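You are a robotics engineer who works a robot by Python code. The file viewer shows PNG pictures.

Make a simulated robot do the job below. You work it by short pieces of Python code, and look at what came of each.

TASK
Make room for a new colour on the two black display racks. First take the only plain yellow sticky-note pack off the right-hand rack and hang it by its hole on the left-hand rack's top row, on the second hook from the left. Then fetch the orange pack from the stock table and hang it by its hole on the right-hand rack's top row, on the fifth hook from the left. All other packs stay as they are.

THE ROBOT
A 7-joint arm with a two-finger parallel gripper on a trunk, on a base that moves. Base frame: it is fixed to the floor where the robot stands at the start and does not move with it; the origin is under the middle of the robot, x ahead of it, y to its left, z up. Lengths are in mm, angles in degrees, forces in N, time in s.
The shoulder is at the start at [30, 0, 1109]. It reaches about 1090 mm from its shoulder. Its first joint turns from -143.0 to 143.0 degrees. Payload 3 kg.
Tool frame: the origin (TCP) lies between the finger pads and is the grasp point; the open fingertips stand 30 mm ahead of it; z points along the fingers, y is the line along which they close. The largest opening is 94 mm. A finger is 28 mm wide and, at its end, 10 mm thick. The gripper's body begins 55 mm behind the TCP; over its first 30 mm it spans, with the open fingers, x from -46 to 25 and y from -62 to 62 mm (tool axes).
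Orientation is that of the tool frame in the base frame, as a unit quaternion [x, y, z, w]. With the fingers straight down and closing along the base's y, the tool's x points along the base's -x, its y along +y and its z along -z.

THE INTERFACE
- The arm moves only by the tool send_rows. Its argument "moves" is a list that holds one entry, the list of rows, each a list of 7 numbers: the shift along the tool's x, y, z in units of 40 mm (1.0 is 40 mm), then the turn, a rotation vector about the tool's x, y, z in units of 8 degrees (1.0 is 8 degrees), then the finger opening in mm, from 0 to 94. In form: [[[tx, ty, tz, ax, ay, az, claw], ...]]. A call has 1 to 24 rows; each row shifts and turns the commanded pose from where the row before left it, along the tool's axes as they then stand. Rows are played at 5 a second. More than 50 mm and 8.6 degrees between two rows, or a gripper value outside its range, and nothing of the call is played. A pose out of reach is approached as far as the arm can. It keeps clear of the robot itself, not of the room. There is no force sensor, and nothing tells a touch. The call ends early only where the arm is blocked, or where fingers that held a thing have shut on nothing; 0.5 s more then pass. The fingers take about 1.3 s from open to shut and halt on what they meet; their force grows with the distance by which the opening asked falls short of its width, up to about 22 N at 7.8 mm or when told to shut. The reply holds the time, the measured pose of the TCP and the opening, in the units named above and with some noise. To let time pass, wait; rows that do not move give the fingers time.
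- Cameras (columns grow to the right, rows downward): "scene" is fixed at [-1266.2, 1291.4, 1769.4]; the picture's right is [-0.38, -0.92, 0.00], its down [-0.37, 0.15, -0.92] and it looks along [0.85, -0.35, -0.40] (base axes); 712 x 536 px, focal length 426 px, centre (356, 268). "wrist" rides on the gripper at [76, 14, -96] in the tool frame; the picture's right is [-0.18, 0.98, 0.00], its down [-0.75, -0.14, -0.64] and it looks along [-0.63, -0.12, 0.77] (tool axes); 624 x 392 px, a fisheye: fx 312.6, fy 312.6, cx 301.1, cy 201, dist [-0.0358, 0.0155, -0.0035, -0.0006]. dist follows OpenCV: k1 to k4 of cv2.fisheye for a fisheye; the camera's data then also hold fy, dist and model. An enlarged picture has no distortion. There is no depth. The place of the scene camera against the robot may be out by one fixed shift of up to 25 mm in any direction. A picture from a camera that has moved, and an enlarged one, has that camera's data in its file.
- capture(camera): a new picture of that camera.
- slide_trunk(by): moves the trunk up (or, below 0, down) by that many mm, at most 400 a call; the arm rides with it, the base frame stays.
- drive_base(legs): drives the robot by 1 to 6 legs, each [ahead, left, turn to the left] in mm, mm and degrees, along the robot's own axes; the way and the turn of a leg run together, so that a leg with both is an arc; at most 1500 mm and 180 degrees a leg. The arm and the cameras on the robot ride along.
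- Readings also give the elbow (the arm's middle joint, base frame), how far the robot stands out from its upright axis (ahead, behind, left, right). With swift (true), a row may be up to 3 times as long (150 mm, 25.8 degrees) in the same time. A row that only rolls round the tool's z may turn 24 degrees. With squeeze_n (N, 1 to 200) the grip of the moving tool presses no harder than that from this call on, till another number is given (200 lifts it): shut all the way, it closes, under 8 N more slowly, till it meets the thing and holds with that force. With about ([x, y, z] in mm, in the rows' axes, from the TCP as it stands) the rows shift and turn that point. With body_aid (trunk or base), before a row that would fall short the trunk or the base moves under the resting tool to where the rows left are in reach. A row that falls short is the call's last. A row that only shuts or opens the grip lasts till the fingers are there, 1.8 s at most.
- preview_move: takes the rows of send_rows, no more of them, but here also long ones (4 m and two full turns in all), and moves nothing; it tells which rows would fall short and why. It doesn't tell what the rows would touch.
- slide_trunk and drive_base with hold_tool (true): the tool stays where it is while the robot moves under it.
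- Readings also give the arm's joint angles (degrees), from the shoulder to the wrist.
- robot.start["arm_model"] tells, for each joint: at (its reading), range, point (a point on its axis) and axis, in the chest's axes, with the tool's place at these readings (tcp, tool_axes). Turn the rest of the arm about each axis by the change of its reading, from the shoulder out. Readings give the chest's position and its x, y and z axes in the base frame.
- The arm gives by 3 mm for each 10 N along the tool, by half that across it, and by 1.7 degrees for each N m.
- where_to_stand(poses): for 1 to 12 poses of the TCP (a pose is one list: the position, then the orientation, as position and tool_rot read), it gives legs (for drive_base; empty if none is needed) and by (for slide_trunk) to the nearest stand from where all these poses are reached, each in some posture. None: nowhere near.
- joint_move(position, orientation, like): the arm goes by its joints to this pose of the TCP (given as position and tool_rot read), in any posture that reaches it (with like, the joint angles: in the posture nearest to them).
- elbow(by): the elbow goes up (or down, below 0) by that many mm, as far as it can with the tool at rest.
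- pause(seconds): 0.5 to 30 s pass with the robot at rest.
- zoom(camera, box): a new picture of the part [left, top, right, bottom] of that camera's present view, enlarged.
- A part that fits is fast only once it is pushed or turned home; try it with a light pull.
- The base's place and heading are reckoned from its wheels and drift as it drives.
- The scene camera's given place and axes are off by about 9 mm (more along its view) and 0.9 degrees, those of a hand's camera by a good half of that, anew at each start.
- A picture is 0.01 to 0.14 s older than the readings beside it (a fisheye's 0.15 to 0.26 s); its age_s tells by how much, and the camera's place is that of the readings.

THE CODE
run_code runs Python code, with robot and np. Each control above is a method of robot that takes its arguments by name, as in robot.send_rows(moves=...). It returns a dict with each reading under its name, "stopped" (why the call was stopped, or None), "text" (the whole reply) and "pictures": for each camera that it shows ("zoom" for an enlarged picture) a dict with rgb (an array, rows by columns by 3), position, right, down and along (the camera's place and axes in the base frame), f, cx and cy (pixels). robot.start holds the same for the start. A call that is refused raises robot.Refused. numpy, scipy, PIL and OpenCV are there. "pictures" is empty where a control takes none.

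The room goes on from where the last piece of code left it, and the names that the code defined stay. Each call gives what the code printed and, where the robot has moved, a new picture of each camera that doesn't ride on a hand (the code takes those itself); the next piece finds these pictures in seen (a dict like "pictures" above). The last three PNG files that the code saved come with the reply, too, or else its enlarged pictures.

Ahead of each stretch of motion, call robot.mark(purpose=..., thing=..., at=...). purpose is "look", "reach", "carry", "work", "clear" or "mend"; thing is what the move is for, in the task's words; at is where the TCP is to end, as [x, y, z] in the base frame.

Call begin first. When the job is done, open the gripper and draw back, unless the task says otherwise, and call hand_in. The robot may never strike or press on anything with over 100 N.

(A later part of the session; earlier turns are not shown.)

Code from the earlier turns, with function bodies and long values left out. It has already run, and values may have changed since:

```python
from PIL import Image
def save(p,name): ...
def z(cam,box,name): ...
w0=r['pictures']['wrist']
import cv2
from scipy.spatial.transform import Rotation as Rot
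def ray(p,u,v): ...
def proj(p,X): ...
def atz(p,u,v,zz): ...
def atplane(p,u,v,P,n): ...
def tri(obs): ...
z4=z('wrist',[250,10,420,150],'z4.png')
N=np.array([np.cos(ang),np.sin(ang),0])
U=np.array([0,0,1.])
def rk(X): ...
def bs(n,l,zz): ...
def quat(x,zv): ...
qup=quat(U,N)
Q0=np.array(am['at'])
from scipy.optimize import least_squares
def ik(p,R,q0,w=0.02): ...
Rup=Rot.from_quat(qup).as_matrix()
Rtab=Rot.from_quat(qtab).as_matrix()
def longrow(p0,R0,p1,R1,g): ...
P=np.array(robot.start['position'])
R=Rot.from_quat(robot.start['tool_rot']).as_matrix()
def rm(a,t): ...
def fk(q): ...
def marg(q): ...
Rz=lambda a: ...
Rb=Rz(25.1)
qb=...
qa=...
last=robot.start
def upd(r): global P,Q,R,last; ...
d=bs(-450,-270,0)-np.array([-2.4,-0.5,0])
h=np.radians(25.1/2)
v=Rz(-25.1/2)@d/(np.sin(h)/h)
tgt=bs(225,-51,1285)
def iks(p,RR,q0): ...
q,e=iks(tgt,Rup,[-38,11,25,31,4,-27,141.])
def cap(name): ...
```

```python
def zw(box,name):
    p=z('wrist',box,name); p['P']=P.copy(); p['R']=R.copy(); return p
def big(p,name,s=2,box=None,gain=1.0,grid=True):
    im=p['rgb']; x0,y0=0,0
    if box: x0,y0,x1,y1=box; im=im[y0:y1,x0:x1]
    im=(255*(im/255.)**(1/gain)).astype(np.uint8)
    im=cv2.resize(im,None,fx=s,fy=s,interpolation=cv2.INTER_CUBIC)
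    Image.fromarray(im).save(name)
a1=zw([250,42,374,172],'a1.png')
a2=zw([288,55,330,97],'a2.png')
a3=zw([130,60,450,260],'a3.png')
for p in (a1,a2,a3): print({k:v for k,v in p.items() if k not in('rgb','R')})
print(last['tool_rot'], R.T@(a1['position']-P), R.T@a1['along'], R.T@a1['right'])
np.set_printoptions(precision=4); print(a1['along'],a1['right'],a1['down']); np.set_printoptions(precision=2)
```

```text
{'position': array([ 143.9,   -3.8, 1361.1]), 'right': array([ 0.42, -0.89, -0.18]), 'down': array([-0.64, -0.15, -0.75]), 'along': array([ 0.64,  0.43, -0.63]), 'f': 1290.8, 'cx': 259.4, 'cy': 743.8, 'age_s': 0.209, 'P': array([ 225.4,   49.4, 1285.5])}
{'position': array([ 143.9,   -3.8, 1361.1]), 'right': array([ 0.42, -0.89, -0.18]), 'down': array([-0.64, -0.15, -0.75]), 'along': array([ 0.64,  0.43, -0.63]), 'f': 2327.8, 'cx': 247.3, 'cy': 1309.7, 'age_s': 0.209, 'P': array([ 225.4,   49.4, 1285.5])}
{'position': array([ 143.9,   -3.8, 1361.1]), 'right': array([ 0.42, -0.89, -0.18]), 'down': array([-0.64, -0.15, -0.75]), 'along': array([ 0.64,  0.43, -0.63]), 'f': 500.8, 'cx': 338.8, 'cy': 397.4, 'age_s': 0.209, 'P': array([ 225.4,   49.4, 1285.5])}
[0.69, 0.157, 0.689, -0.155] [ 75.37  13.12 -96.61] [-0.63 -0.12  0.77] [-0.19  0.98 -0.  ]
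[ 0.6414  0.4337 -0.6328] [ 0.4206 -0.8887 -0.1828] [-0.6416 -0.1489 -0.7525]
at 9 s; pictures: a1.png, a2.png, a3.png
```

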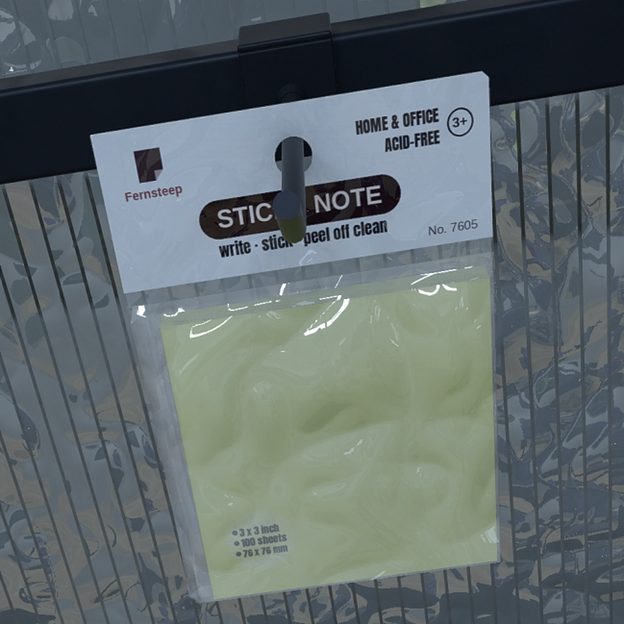

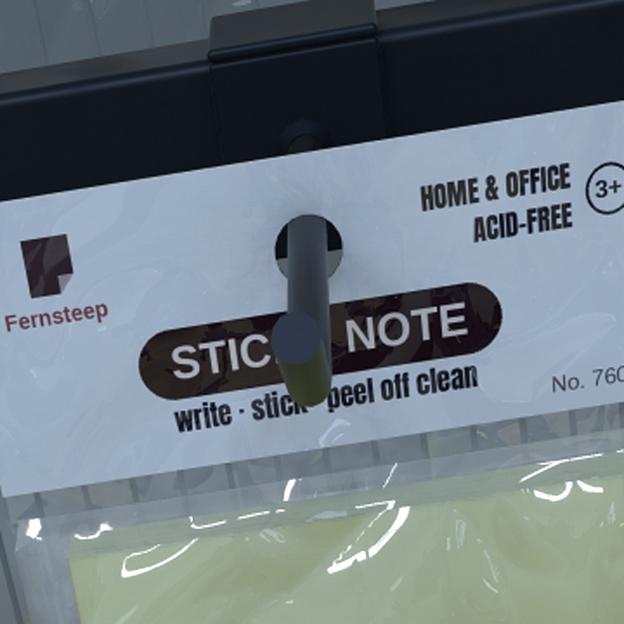

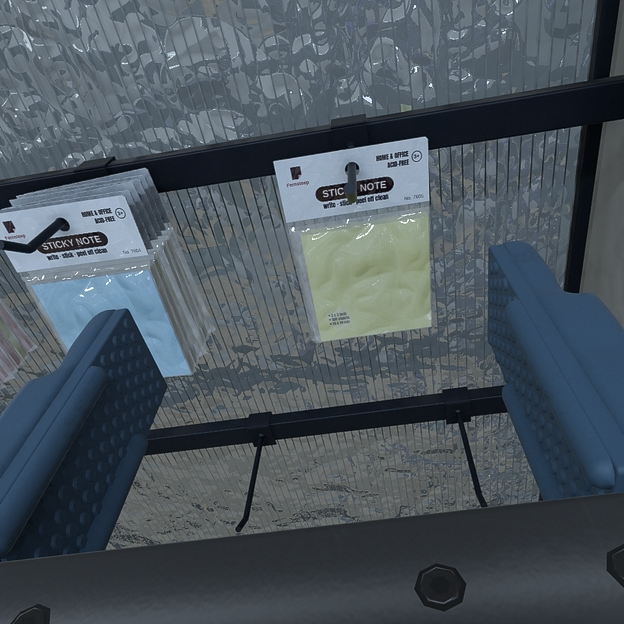

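```python
def toolcam(p):
    q=dict(p); 
    for k in ('right','down','along'): q[k]=p['R'].T@p[k]
    q['position']=p['R'].T@(p['position']-p['P']); return q
t3=toolcam(a3)
for X,uv in (((14,-47,30),(126,309)),((-14,-47,30),(167,383)),((14,47,30),(490,245)),((-14,47,30),(489,338))):
    print(X,proj(t3,X),uv,atplane(t3,*uv,(0,0,30),U), atplane(t3,*uv,X,np.array([0,1,0.])))
for nm,ua,ub in (('TL',(91,134),(387,341)),('TR',(489,71),(156,502)),('hole',(293,149),(262,412)),('tip',(286,204),(122,207)),('root',(291,98),(325,512)),('BL',(193,602),(335,239))):
    X,e=tri([(a1,*ua),(z4,*ub)]); print(nm,rk(X),e)
for nm,uv in dict(TL=(91,134),TR=(489,71),HL=(122,293),HR=(493,237),BL=(193,602),BR=(501,563),padTL=(161,317),padTR=(489,265),padBL=(213,598),padBR=(498,561),hole=(293.5,155)).items():
    print(nm,rk(atplane(a1,*uv,416*N,N)))
R0=Rot.from_quat(robot.start['tool_rot']).as_matrix();print(R0.T@(w0['position']-robot.start['position']))
```

```text
(14, -47, 30) [170.39 304.95] (126, 309) [ 15.13 -60.03  30.  ] [ 25.86 -47.     7.44]
(-14, -47, 30) [205.11 380.94] (167, 383) [-12.52 -59.33  30.  ] [  2.44 -47.     8.45]
(14, 47, 30) [507.19 245.97] (490, 245) [15.11 42.56 30.  ] [ 6.01 47.   49.11]
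(-14, 47, 30) [504.67 334.52] (489, 338) [-14.4   42.42  30.  ] [-28.44  47.    49.81]
TL [ 426.96  -13.61 1290.41] [0.5, 0.5]
TR [ 429.64  -98.25 1286.31] [0.6, 0.6]
hole [ 427.42  -55.43 1279.26] [0.1, 0.1]
tip [ 356.99  -54.79 1290.01] [0.2, 0.2]
root [ 467.43  -55.98 1279.88] [0.2, 0.2]
BL [ 425.9   -10.95 1169.11] [2.0, 2.0]
TL [ 416.    -15.   1292.96]
TR [ 416.    -97.3  1289.85]
HL [ 416.    -12.98 1259.31]
HR [ 416.    -95.85 1256.6 ]
BL [ 416.    -10.78 1175.13]
BR [ 416.    -92.21 1172.55]
padTL [ 416.    -20.34 1252.34]
padTR [ 416.    -94.56 1250.64]
padBL [ 416.    -16.28 1175.42]
padBR [ 416.    -91.49 1173.3 ]
hole [ 416.    -55.79 1281.22]
[ 77.8   14.71 -93.83]
at 9 s; pictures: none, as the robot has not moved
```

```python
f1=zw([130,140,215,225],'f1.png'); big(f1,'f1.png',1.5,gain=1.6)
f2=zw([370,100,455,185],'f2.png'); big(f2,'f2.png',1.5,gain=1.6)
f3=zw([60,150,540,380],'f3.png'); big(f3,'f3.png',1.5,gain=1.6)
```

```text
at 9 s; pictures: f1.png, f2.png, f3.png
```

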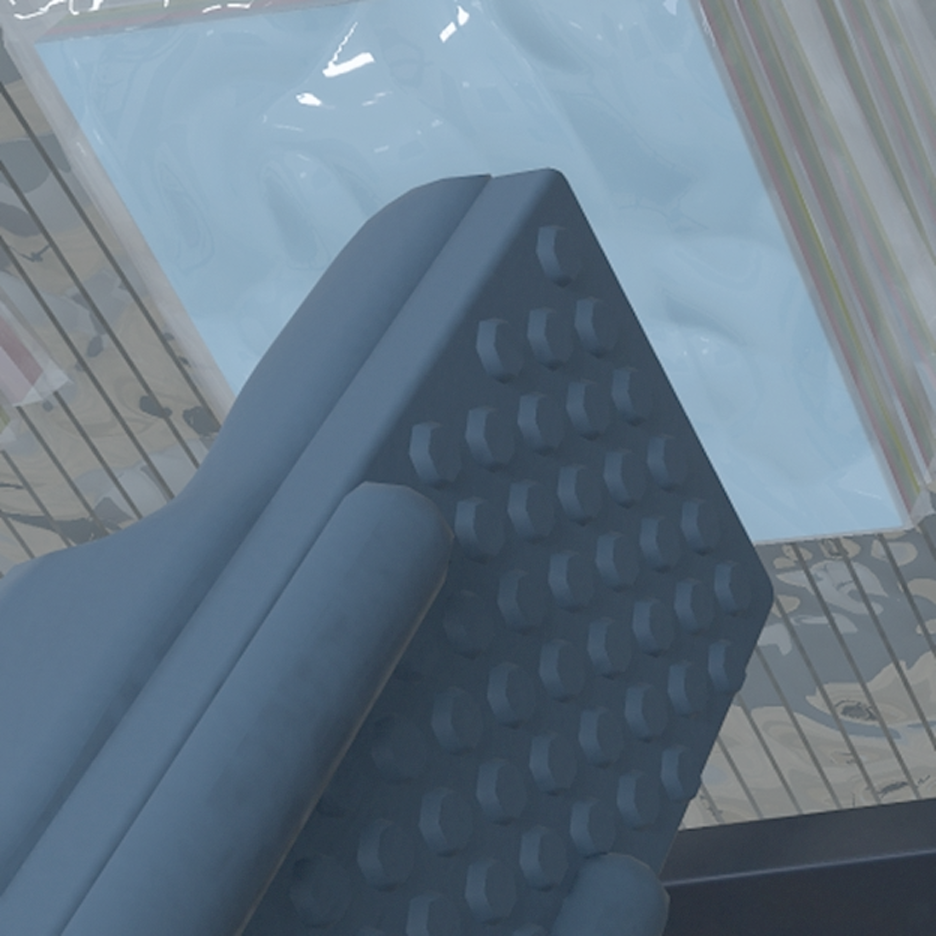

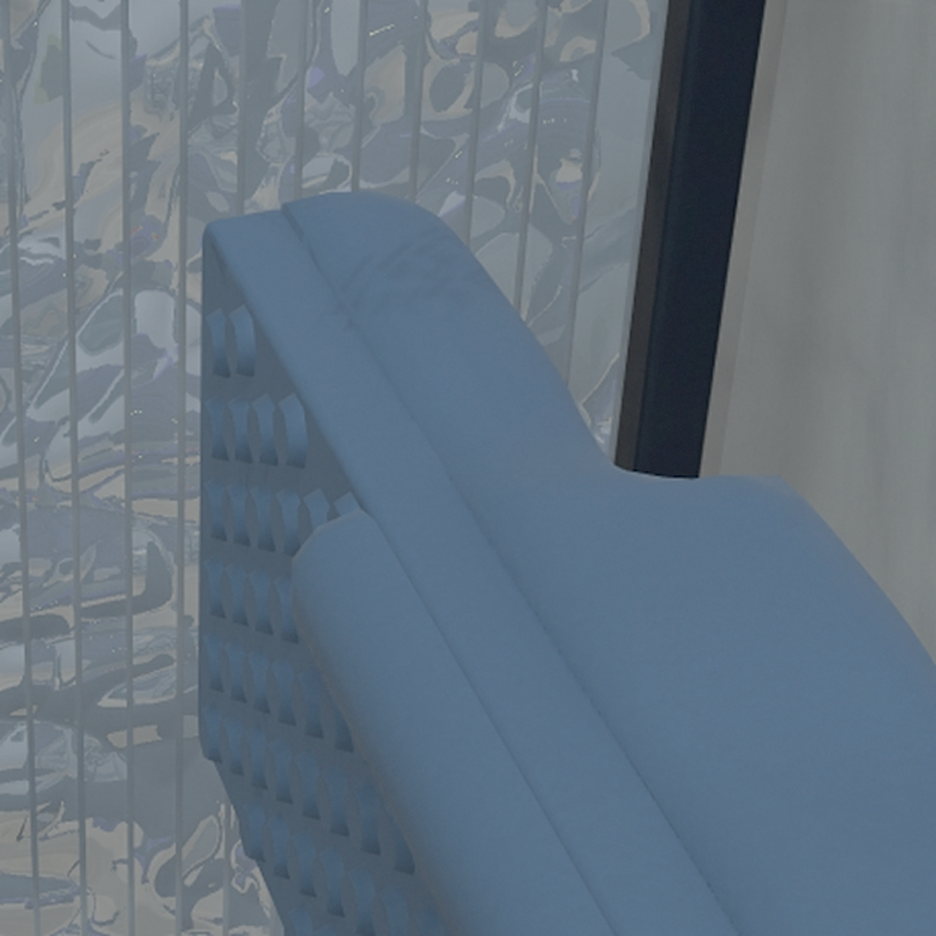

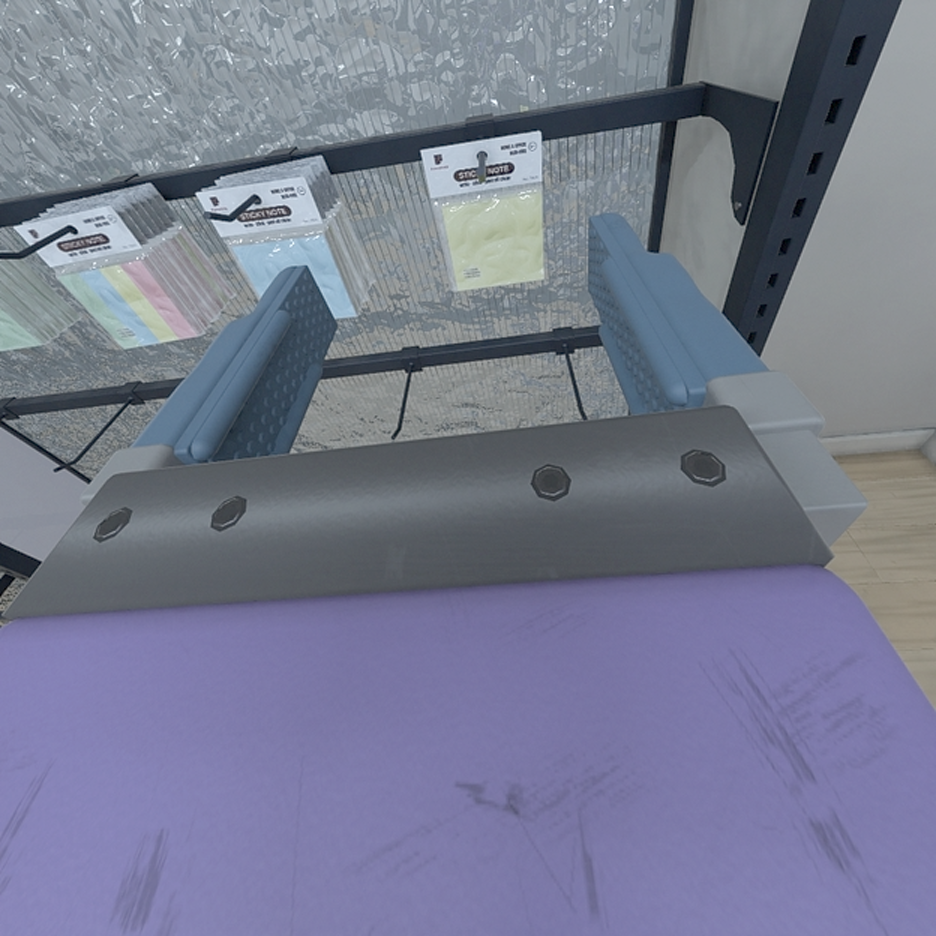

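```python
def d15(u,v): return ((u+.5)/1.5-.5,(v+.5)/1.5-.5)
def camR(p): return np.c_[p['right'],p['down'],p['along']]
RcN=(a1['R'].T@camR(a1)); RcN0=R0.T@camR(w0)
np.set_printoptions(precision=4);print(RcN,'\n',RcN0);np.set_printoptions(precision=2)
RcN=Rot.from_matrix([RcN,RcN0]).mean().as_matrix(); cN=np.array([76,14,-96.])
def pj(p,c,Rc,X):
    d=Rc.T@(np.array(X,float)-c); return np.array([p['cx']+p['f']*d[0]/d[2],p['cy']+p['f']*d[1]/d[2]])
pairs=[((f1,d15(557,165)),(f2,d15(203,222)),(14,50,30)),((f1,d15(776,597)),(f2,d15(200,754)),(-14,50,30)),((f1,d15(366,483)),(f2,d15(362,510)),(14,50,5)),((f1,d15(491,176)),(f2,d15(283,206)),(14,53,30)),
((f3,d15(113,524)),(f3,d15(703,467)),(25,45,-62)),((f3,d15(229,513)),(f3,d15(550,482)),(25,25,-62)),((f3,d15(112,475)),(f3,d15(735,406)),(22,55,-55)),((f3,d15(3,618)),(f3,d15(833,560)),(22,55,-75))]
def res_g(c,Rc,Xs):
    r=[]
    for (A,B,_),X in zip(pairs,Xs):
        r+=list((pj(A[0],c,Rc,X*[1,-1,1])-A[1])/1.0)+list((pj(B[0],c,Rc,X)-B[1])/1.0)
    r+=[(Xs[0][2]-30)/.3,(Xs[1][2]-30)/.3,(Xs[0][0]+Xs[1][0])/.2,(Xs[0][0]-14)/.4,(Xs[0][1]-Xs[1][1])/.1,(Xs[2][1]-Xs[0][1])/.5,(Xs[2][0]-Xs[0][0])/.5]
    return r
def f(x):
    c=cN+x[:3]; Rc=Rot.from_rotvec(np.radians(x[3:6])).as_matrix()@RcN
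    return np.r_[res_g(c,Rc,x[6:].reshape(-1,3)),x[:3]/4,x[3:6]/.5]
s=least_squares(f,np.r_[np.zeros(6),np.array([p[2] for p in pairs],float).ravel()])
print(s.x[:6]); print(s.x[6:].reshape(-1,3)); print(s.fun); print(np.sqrt(np.diag(np.linalg.inv(s.jac.T@s.jac)))[:6])
cC=cN+s.x[:3]; RcC=Rot.from_rotvec(np.radians(s.x[3:6])).as_matrix()@RcN; Xg=s.x[6:].copy()
def fix(p):
    q=dict(p); M=p['R']@RcC
    q['right'],q['down'],q['along']=M.T; q['position']=p['P']+p['R']@cC; return q
z4['P']=np.array(robot.start['position']); z4['R']=R0
for nm,ua,ub in (('TL',(91,134),(387,341)),('TR',(489,71),(156,502)),('hole',(293,149),(262,412)),('tip',(286,204),(122,207)),('root',(291,98),(325,512)),('BL',(193,602),(335,239))):
    X,e=tri([(fix(a1),*ua),(fix(z4),*ub)]); print(nm,rk(X),e)
```

```text
[[-0.1852 -0.7534 -0.631 ]
 [ 0.9828 -0.1436 -0.1169]
 [-0.0026 -0.6417  0.7669]] 
 [[-0.1835 -0.7541 -0.6305]
 [ 0.983  -0.1423 -0.1159]
 [-0.0023 -0.641   0.7675]]
[-3.54  6.61  4.35  0.05  0.01 -0.42]
[[ 14.41  48.92  30.23]
 [-14.46  48.92  29.74]
 [ 13.76  49.1    4.13]
 [ 14.36  52.62  30.52]
 [ 25.29  40.7  -65.64]
 [ 25.36  22.22 -65.73]
 [ 24.24  49.09 -56.49]
 [ 24.77  48.36 -76.44]]
[-0.26 -0.92  0.18  1.18  1.5   6.67 -0.53 -6.51 -0.59 -1.87 -0.03  1.64
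 -0.32 -1.9   0.29  1.73 -0.05 -0.57  0.05  0.48 -0.03 -0.31  0.03  0.28
 -0.02 -0.22  0.02  0.18 -0.08 -1.24  0.06  0.96  0.78 -0.86 -0.24  1.04
 -0.03  0.37 -1.31 -0.89  1.65  1.09  0.09  0.02 -0.83]
[1.66 0.53 2.52 0.1  0.41 0.07]
TL [ 436.28  -15.3  1285.69] [4.8, 4.8]
TR [ 438.76 -101.23 1281.49] [6.1, 6.1]
hole [ 436.67  -57.82 1274.33] [5.5, 5.5]
tip [ 365.38  -57.36 1285.21] [5.4, 5.4]
root [ 477.2   -58.23 1274.95] [5.4, 5.4]
BL [ 435.72  -13.09 1161.84] [3.7, 3.7]
at 9 s; pictures: none, as the robot has not moved
```

```python
def rows_to(p0,R0_,wps,g,step=30,rstep=6,ease=True):
    rows=[];pc,Rc=p0.copy(),R0_.copy()
    for p1,R1 in wps:
        rv=Rot.from_matrix(Rc.T@R1).as_rotvec(); pa,Ra=pc.copy(),Rc.copy()
        k=1.5 if ease else 1
        n=max(1,int(np.ceil(max(k*np.linalg.norm(p1-pa)/step,k*np.degrees(np.linalg.norm(rv))/rstep))))
        for i in range(1,n+1):
            s=i/n
            if ease: s=s*s*(3-2*s)
            pn=pa+(p1-pa)*s; Rn=Ra@Rot.from_rotvec(rv*s).as_matrix()
            rows.append([float(x) for x in longrow(pc,Rc,pn,Rn,g)]); pc,Rc=pn,Rn
    return rows
PC=tgt.copy(); RC=Rup.copy(); G=94
def go(wps,step=30,ease=True,**kw):
    global PC,RC
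    wps=[(w,RC) if isinstance(w,np.ndarray) else w for w in wps]
    rows=rows_to(PC,RC,wps,G,step=step,ease=ease)
    pv=robot.preview_move(moves=[rows])['text']
    if 'every row' not in pv: print(pv); return None
    r=robot.send_rows(moves=[rows],**kw); upd(r); PC,RC=wps[-1][0].copy(),wps[-1][1].copy()
    print('  rows',len(rows),'err',rk(P-PC),np.degrees(Rot.from_matrix(RC.T@R).as_rotvec()))
    return r
def zw(box,name):
    p=z('wrist',box,name); p['P']=P.copy(); p['R']=R.copy(); p['PC']=PC.copy(); p['RC']=RC.copy(); p['Q']=Q.copy(); return p
for p in (a1,a2,a3,f3): p['PC']=PC.copy(); p['RC']=RC.copy(); p['Q']=Q.copy()
t=bs(345,-56.5,1228)
robot.mark(purpose='reach',thing='plain yellow sticky-note pack',at=t.tolist())
r=go([t]); print(r['pictures'].keys())
w2=cap('w2.png')
b1=zw([200,10,410,250],'b1.png')
b2=zw([265,30,335,100],'b2.png')
print(R.T@(b1['position']-P))
```

```text
stopped None | rk [ 345.08  -55.42 1228.4 ] | w 94.0 | q [-51.3  17.5  27.1  19.3   2.7 -18.2 148.9] | base [-295.3, -442.5, 24.4] | chest [-294.5, -438.3, 1191.8] t 10.9
  rows 7 err [0.08 1.08 0.4 ] [ 0.22 -0.04 -0.16]
dict_keys([])
[ 76.    13.33 -97.64]
at 11 s; pictures: scene, w2.png, b1.png, b2.png
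```

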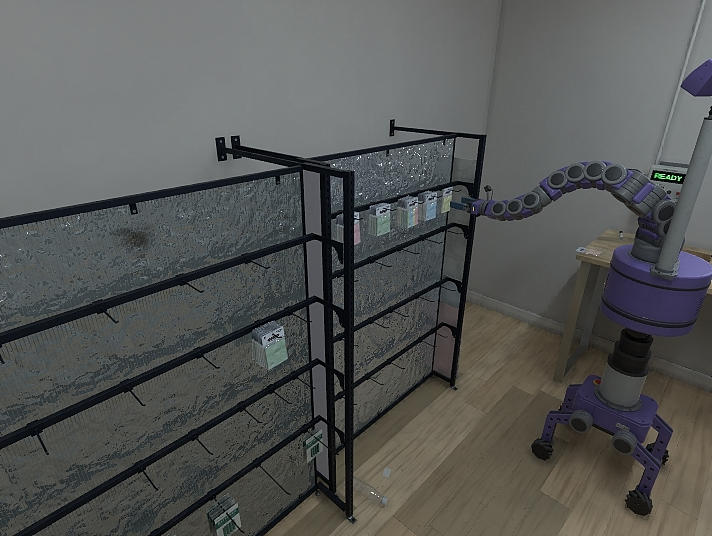

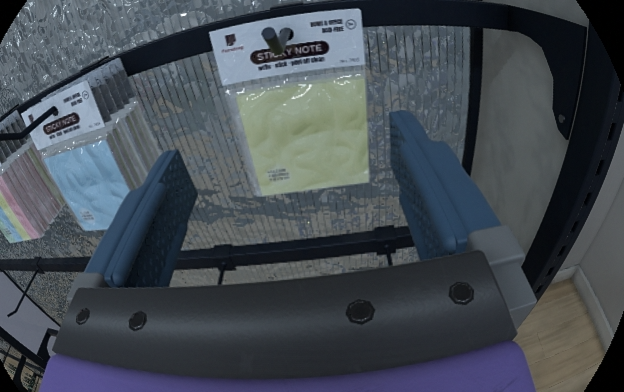

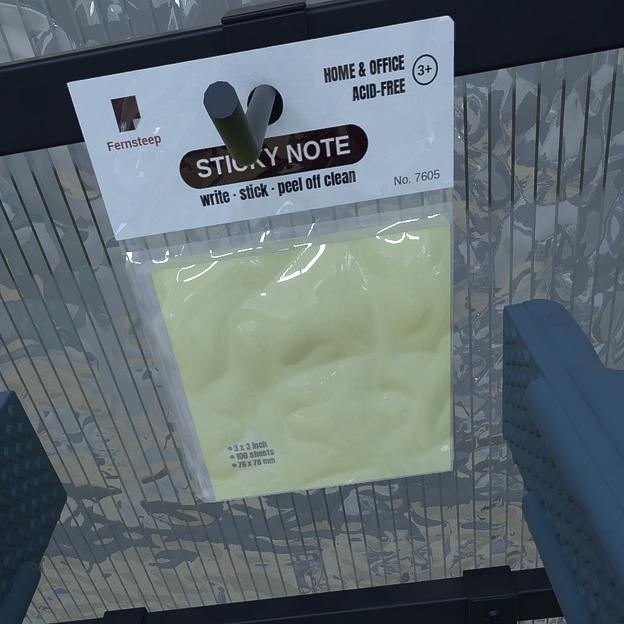

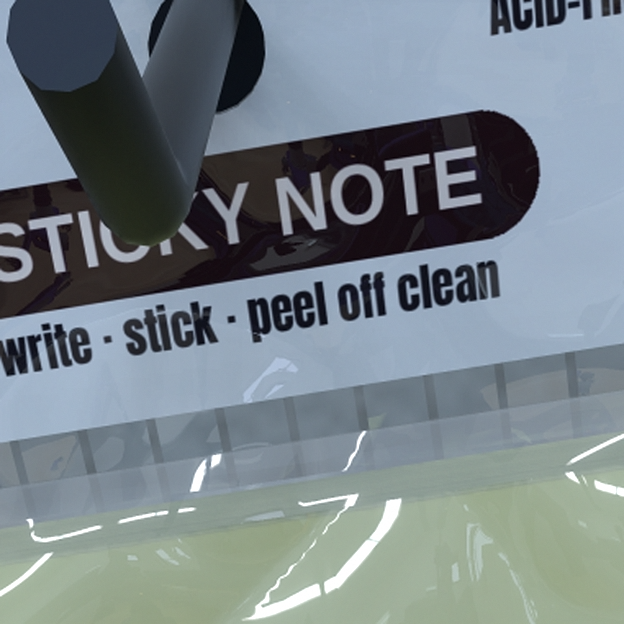

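```python
cor=dict(TL=((91,134),(67,82)),TR=((483,71.5),(448,15.5)),HL=((122,293),(117,240)),HR=((493,237),(454,187)),padTL=((161,317),(150,268)),padBL=((213,598),(216,499)),padBR=((498,561),(451,470)),BL=((193,602),(198,503)),plus=((460,122),(425,69.5)),hole=((293.5,155),(265,104.5)),tip=((286,204),(220.5,100)),bend=((293.5,229),(241,153)),brL=((238,54),(222,23)),brR=((330,39),(305,8)))
pts={}
for nm,(ua,ub) in cor.items():
    X,e=tri([(fix(a1),*ua),(fix(b1),*ub)]); X2,e2=tri([(a1,*ua),(b1,*ub)]); pts[nm]=X; print(nm,rk(X),e,'raw',rk(X2),e2)
b3=zw([255,15,305,60],'b3.png'); big(b3,'b3.png',1.5,gain=1.6)
b4=zw([10,0,600,300],'b4.png'); big(b4,'b4.png',1.5,gain=1.6)
b5=z('scene',[425,175,505,235],'b5.png')
```

```text
TL [ 432.42  -20.4  1286.75] [0.5, 0.5] raw [ 425.18  -12.97 1290.35] [0.6, 0.6]
TR [ 439.85 -105.92 1282.94] [0.1, 0.1] raw [ 432.16  -97.82 1286.01] [0.1, 0.1]
HL [ 435.34  -18.31 1250.79] [0.3, 0.3] raw [ 428.21  -10.59 1254.59] [0.4, 0.4]
HR [ 443.58 -106.53 1245.91] [0.2, 0.2] raw [ 435.56  -98.12 1249.38] [0.2, 0.2]
padTL [ 428.33  -26.86 1245.34] [1.2, 1.2] raw [ 421.14  -19.07 1249.16] [1.2, 1.2]
padBL [ 425.46  -24.44 1169.26] [0.3, 0.3] raw [ 417.55  -16.26 1174.02] [0.4, 0.4]
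padBR [ 423.74 -100.22 1169.05] [0.3, 0.3] raw [ 415.23  -91.27 1173.75] [0.2, 0.2]
BL [ 422.03  -19.43 1171.22] [0.2, 0.2] raw [ 414.21  -11.29 1175.96] [0.3, 0.3]
plus [ 439.84 -100.29 1273.66] [0.0, 0.0] raw [ 432.13  -92.17 1276.85] [0.0, 0.0]
hole [ 437.82  -62.82 1273.66] [0.4, 0.4] raw [ 430.58  -55.   1277.02] [0.4, 0.4]
tip [ 364.04  -62.33 1286.37] [0.5, 0.5] raw [ 357.33  -54.67 1289.77] [0.4, 0.4]
bend [ 380.54  -62.01 1276.27] [0.9, 0.9] raw [ 373.76  -54.26 1279.69] [0.8, 0.8]
brL [ 473.42  -52.64 1288.51] [0.1, 0.1] raw [ 466.07  -44.96 1291.78] [0.2, 0.2]
brR [ 474.15  -74.65 1287.75] [0.0, 0.0] raw [ 466.82  -66.83 1290.87] [0.1, 0.1]
at 11 s; pictures: b3.png, b4.png, b5.png
```

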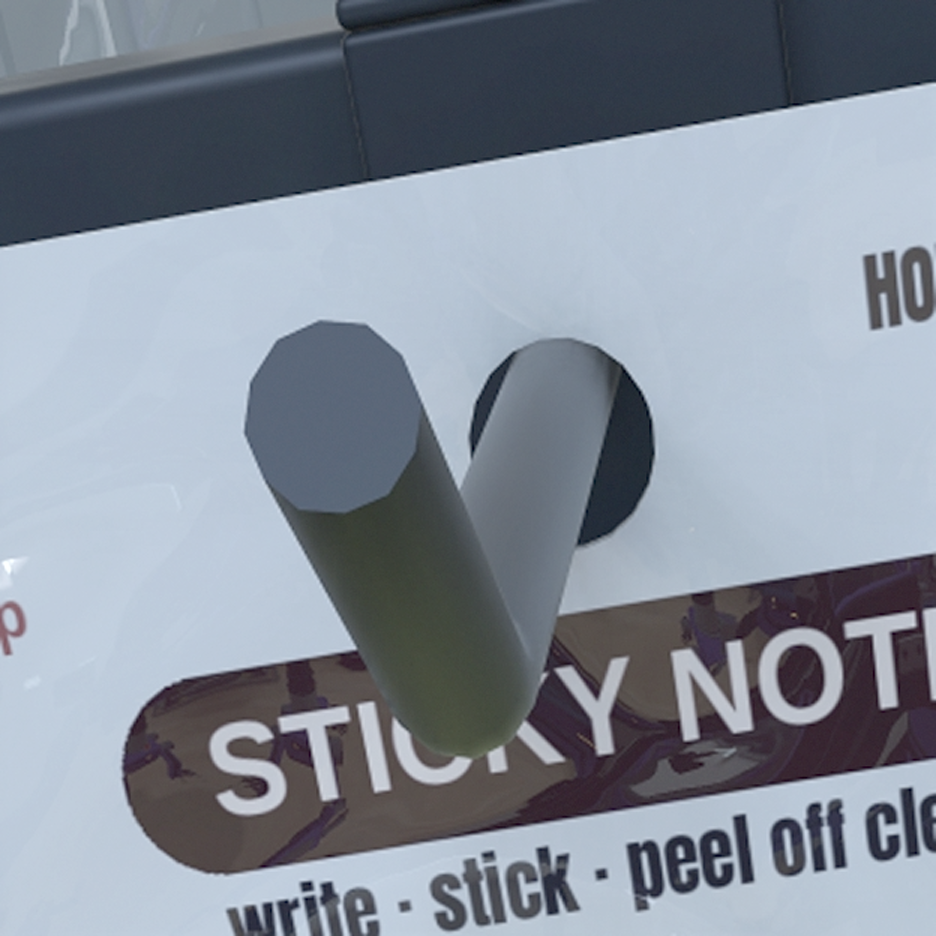

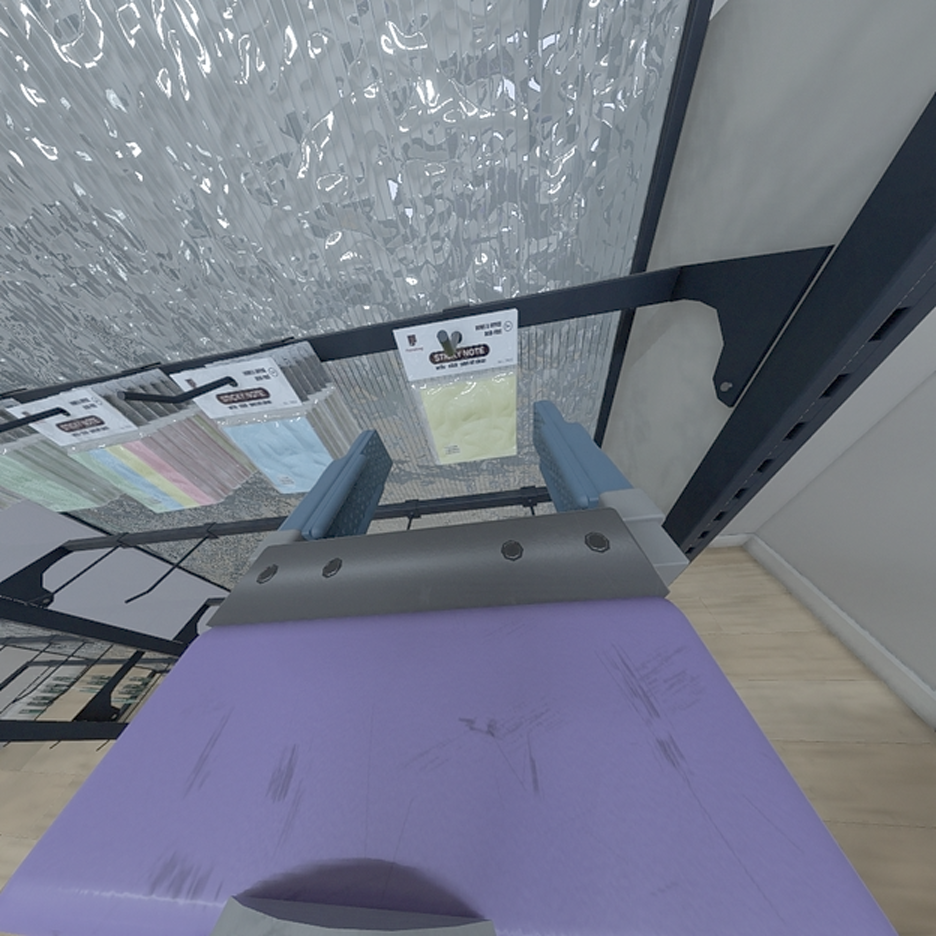

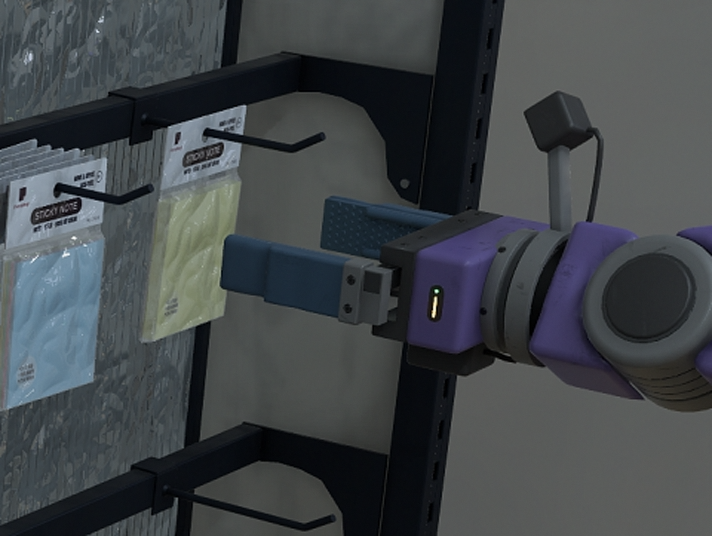

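```python
t=bs(415,-63,1227)
robot.mark(purpose='reach',thing='plain yellow sticky-note pack',at=t.tolist())
r=go([bs(353,-58,1227.7),bs(368,-61.5,1227.2),bs(386,-63,1227),bs(401,-63,1227),bs(411,-63,1227),t],ease=False)
w3=cap('w3.png')
c1=zw([130,0,450,250],'c1.png')
c5=z('scene',[425,175,505,235],'c5.png')
print(R.T@(c1['position']-P))
```

```text
stopped None | rk [ 413.98  -62.73 1226.9 ] | w 94.0 | q [-52.2  22.8  24.3  12.1   7.8 -11.7 157.5] | base [-295.3, -442.5, 24.4] | chest [-294.5, -438.2, 1191.8] t 12.6
  rows 6 err [-1.02  0.27 -0.1 ] [ 0.14 -0.02 -0.08]
[ 78.15  13.71 -95.22]
at 13 s; pictures: scene, w3.png, c1.png, c5.png
```

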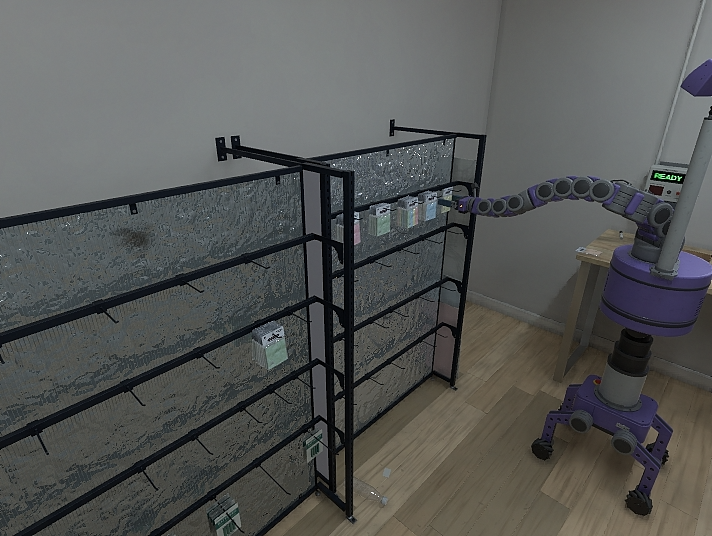

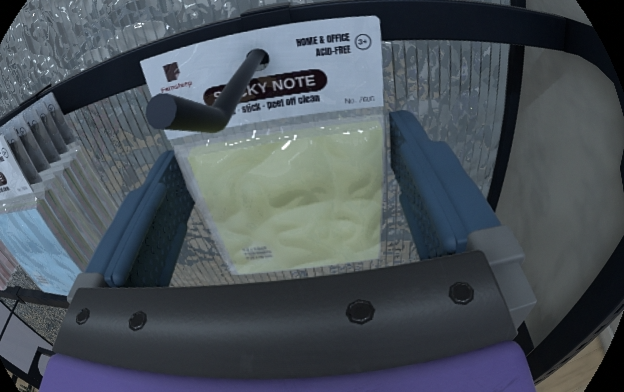

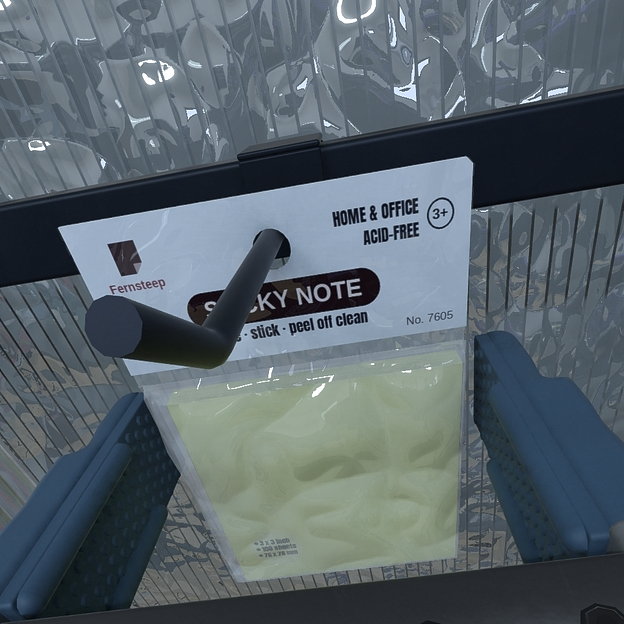

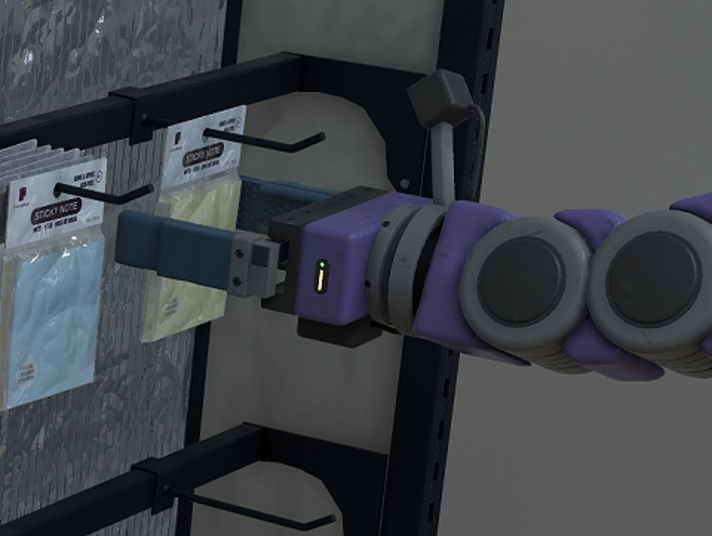

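```python
c2=zw([130,10,390,140],'c2.png'); big(c2,'c2.png',2,box=(0,130,624,480),gain=1.4)
big(b1,'b1x.png',3,box=(50,0,470,260),gain=1.4)
big(a1,'a1x.png',3,box=(80,40,500,300),gain=1.4)
```

```text
at 13 s; pictures: c2.png, b1x.png, a1x.png
```

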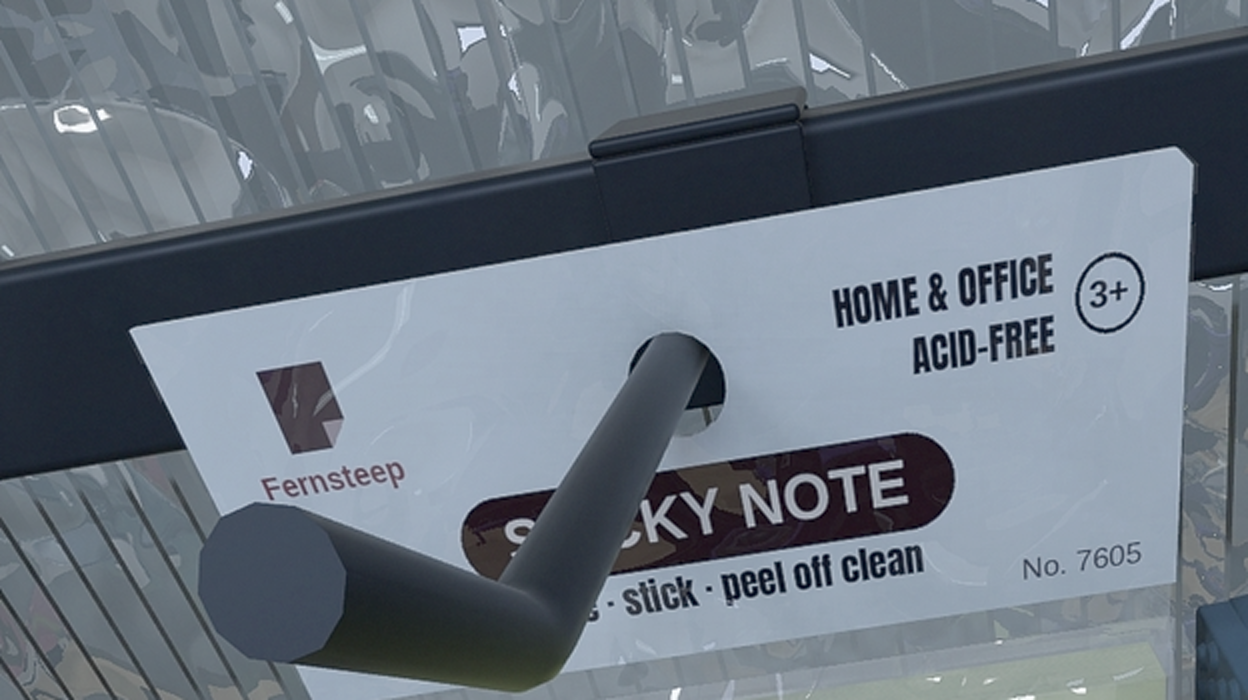

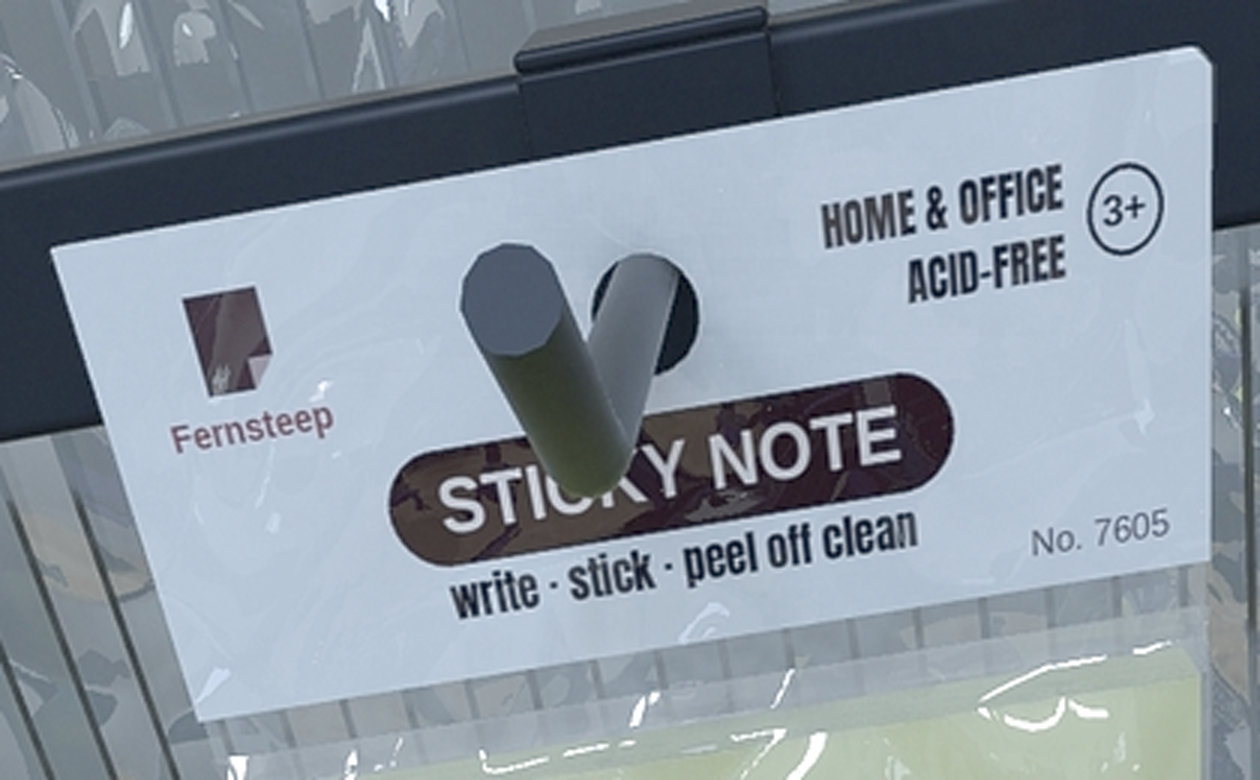

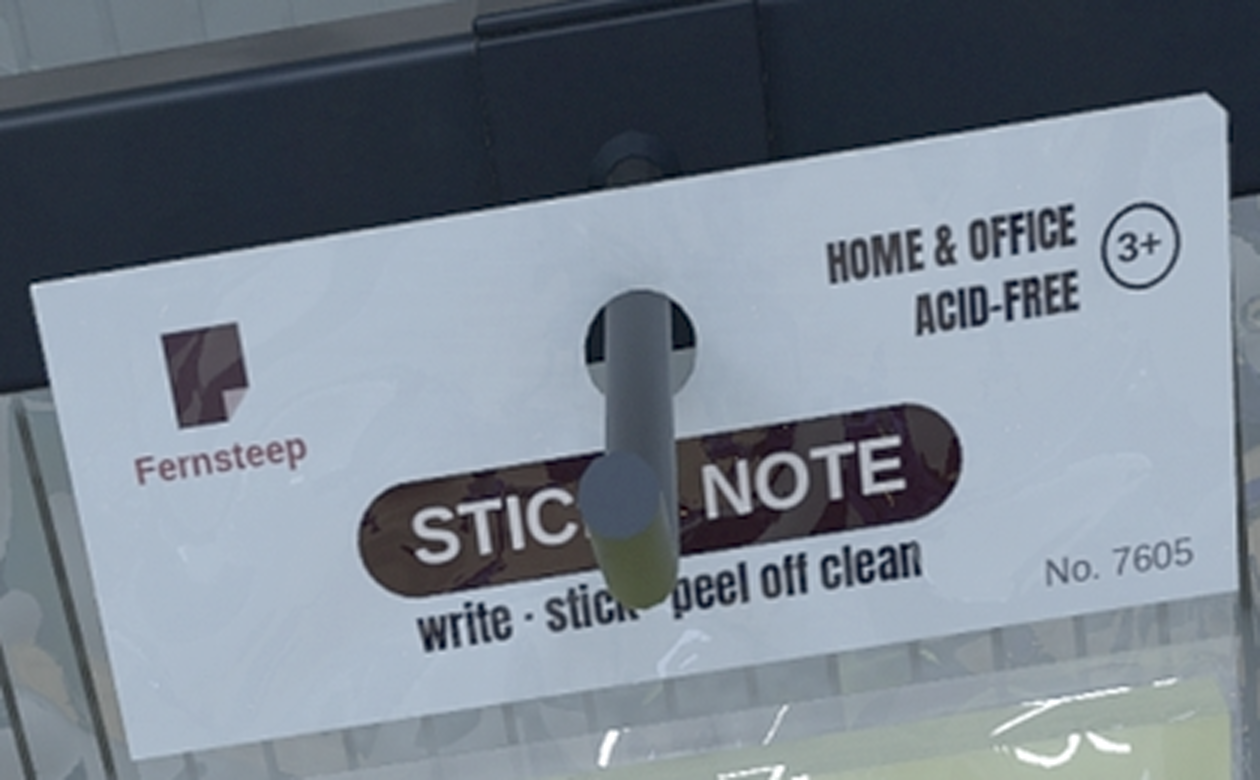

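```python
def un(s,x0=0,y0=0): return lambda u,v:((u+.5)/s-.5+x0,(v+.5)/s-.5+y0)
ua,ub,uc=un(3,80,40),un(3,50,0),un(2,0,130)
obs=dict(
TL=[(0,a1,ua(30,284)),(1,b1,ub(50,248)),(2,c2,uc(129,328))],
TR=[(0,a1,ua(1208,93)),(1,b1,ub(1197,46)),(2,c2,uc(1177,146))],
HL=[(0,a1,ua(131,760)),(1,b1,ub(199,722)),(2,c1,(131,375))],
HR=[(0,a1,ua(1239,591)),(1,b1,ub(1211,561)),(2,c2,uc(1175,582))],
lg1=[(0,a1,ua(160,334)),(1,b1,ub(181,298)),(2,c2,uc(256,372))],
lg2=[(0,a1,ua(237,322)),(1,b1,ub(255,286)),(2,c2,uc(321,361))],
lg3=[(0,a1,ua(179,430)),(1,b1,ub(208,397)),(2,c2,uc(291,454))],
plus=[(0,a1,ua(1140.5,245.5)),(1,b1,ub(1125.5,208.5)),(2,c2,uc(1110,292.5))],
hole=[(0,a1,ua(640.5,347)),(1,b1,ub(645,314)),(2,c2,uc(677.5,384))],
tip=[(0,a1,ua(619.5,495)),(1,b1,ub(511.5,299)),(2,c2,uc(273,582))],
bend=[(0,a1,ua(642,569)),(1,b1,ub(587,448)),(2,c2,uc(524,637))],
brL=[(0,a1,ua(474,40)),(1,b1,ub(518,78)),(2,c2,uc(594,163))],
brR=[(0,a2,(377,35)),(1,b1,ub(767,30)),(2,c2,uc(801,123))],
padBL=[(0,a1,(213,598)),(1,b1,(216,499)),(2,c1,(248,580))],
padBR=[(0,a1,(498,561)),(1,b1,(451,470)),(2,c1,(455,557))],
padTL=[(0,a1,(161,317)),(1,b1,(150,268)),(2,c1,(166,399))])
def bundle(obs,views,plane=(),sp=0.6,sr=0.12,extra=None):
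    names=list(obs); nv=len(views)
    def cam(i,x):
        p=views[i]; Pm=(p['P']+p['PC'])/2; Rm=Rot.from_matrix([p['R'],p['RC']]).mean().as_matrix()
        Rv=Rot.from_rotvec(np.radians(x[6*i+3:6*i+6])).as_matrix()@Rm
        return Pm+x[6*i:6*i+3]+Rv@cC,Rv@RcC
    X0=[tri([(fix(p),*uv) for i,p,uv in obs[n]])[0] for n in names]
    def f(x):
        cs=[cam(i,x) for i in range(nv)]; X=x[6*nv:].reshape(-1,3); r=[]
        for n,Xi in zip(names,X):
            for i,p,uv in obs[n]: r+=list((pj(p,*cs[i],Xi)-uv)/0.7)
        for i in range(nv): r+=list(x[6*i:6*i+3]/sp)+list(x[6*i+3:6*i+6]/sr)
        if plane:
            A=np.array([X[names.index(n)] for n in plane]); A=A-A.mean(0); nn=np.linalg.svd(A)[2][2]; nn*=np.sign(nn@views[-1]['R'][:,2]); r+=list(A@nn/0.1)
        if extra: r+=extra(dict(zip(names,X)))
        return np.array(r)
    s=least_squares(f,np.r_[np.zeros(6*nv),np.ravel(X0)],loss='soft_l1',x_scale=1.0)
    print('rms',np.sqrt(np.mean(s.fun**2)),'max',abs(s.fun).max()); print(s.x[:6*nv].reshape(-1,6))
    return dict(zip(names,s.x[6*nv:].reshape(-1,3))),[cam(i,s.x) for i in range(nv)]
HN=['TL','TR','HL','HR','lg1','lg2','lg3','plus','hole']
pts,cams=bundle(obs,[a1,b1,c2],HN)
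for n in pts: print(n,rk(pts[n]))
A=np.array([pts[n] for n in HN]); nn=np.linalg.svd(A-A.mean(0))[2][2]; nn*=np.sign(nn@N)
ey=pts['TR']-pts['TL']+pts['HR']-pts['HL']; ey-=nn*(ey@nn); ey/=np.linalg.norm(ey); ex=np.cross(ey,nn)
Rp=np.c_[ex,ey,nn]; print('pack rot',np.degrees(Rot.from_matrix(Rup.T@Rp).as_rotvec()))
MODEL={n:Rp.T@(pts[n]-pts['hole']) for n in HN+['padBL','padBR','padTL']}
for n in MODEL: print(n,MODEL[n])
c,Rc=cams[2]
print('wire',(346-199)/2/c2['f']*(Rc.T@(pts['tip']-c))[2],'hole',(726-629)/2/c2['f']*(Rc.T@(pts['hole']-c))[2])
c,Rc=cams[1]
print('wire',(563-460)/3/b1['f']*(Rc.T@(pts['tip']-c))[2],'hole',(699-591)/3/b1['f']*(Rc.T@(pts['hole']-c))[2])
```

```text
rms 0.7139980157851872 max 4.585309288707517
[[ 0.24  0.   -0.12 -0.   -0.03 -0.  ]
 [-0.83 -0.75  1.71  0.06 -0.02 -0.  ]
 [ 0.29  0.74 -0.68 -0.06  0.04 -0.02]]
TL [ 426.28  -22.52 1288.5 ]
TR [ 429.41 -105.59 1285.49]
HL [ 426.74  -21.27 1254.25]
HR [ 429.92 -105.6  1250.98]
lg1 [ 426.64  -30.7  1283.68]
lg2 [ 426.85  -36.26 1283.46]
lg3 [ 426.72  -30.41 1277.14]
plus [ 429.34 -100.2  1276.58]
hole [ 428.    -64.21 1276.43]
tip [ 356.84  -63.67 1288.57]
bend [ 374.51  -63.72 1278.62]
brL [ 468.94  -54.04 1289.74]
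brR [ 468.5   -76.02 1289.29]
padBL [ 424.77  -25.35 1170.21]
padBR [ 426.7  -101.42 1167.24]
padTL [ 423.73  -28.72 1247.77]
pack rot [2.15 0.82 2.16]
TL [ 10.5  -42.14   0.01]
TR [10.61 41.04  0.01]
HL [-23.78 -42.09   0.01]
HR [-23.89  42.36   0.  ]
lg1 [  5.99 -33.78   0.  ]
lg2 [  5.98 -28.22  -0.  ]
lg3 [ -0.56 -33.82  -0.01]
plus [ 1.5  35.99 -0.  ]
hole [0. 0. 0.]
padBL [-107.57  -34.94   -3.37]
padBR [-107.67   41.2    -4.32]
padTL [-29.92 -34.52  -3.37]
wire 4.360088285418855 hole 8.103952679162655
wire 4.567441652509053 hole 8.084118783364858
at 13 s; pictures: none, as the robot has not moved
```

```python
G=0
r=robot.send_rows(moves=[[[0,0,0,0,0,0,0]]],squeeze_n=10); upd(r)
w4=cap('w4.png')
d2=zw([130,10,390,140],'d2.png'); big(d2,'d2.png',2,box=(0,130,624,520),gain=1.4)
d5=z('scene',[425,175,505,235],'d5.png')
```

```text
stopped None | rk [ 413.89  -62.69 1226.7 ] | w 83.6 | q [-52.5  22.8  24.3  12.    8.6 -11.7 157.1] | base [-295.4, -442.5, 24.4] | chest [-294.4, -438.2, 1191.8] t 14.1
at 14 s; pictures: scene, w4.png, d2.png, d5.png
```

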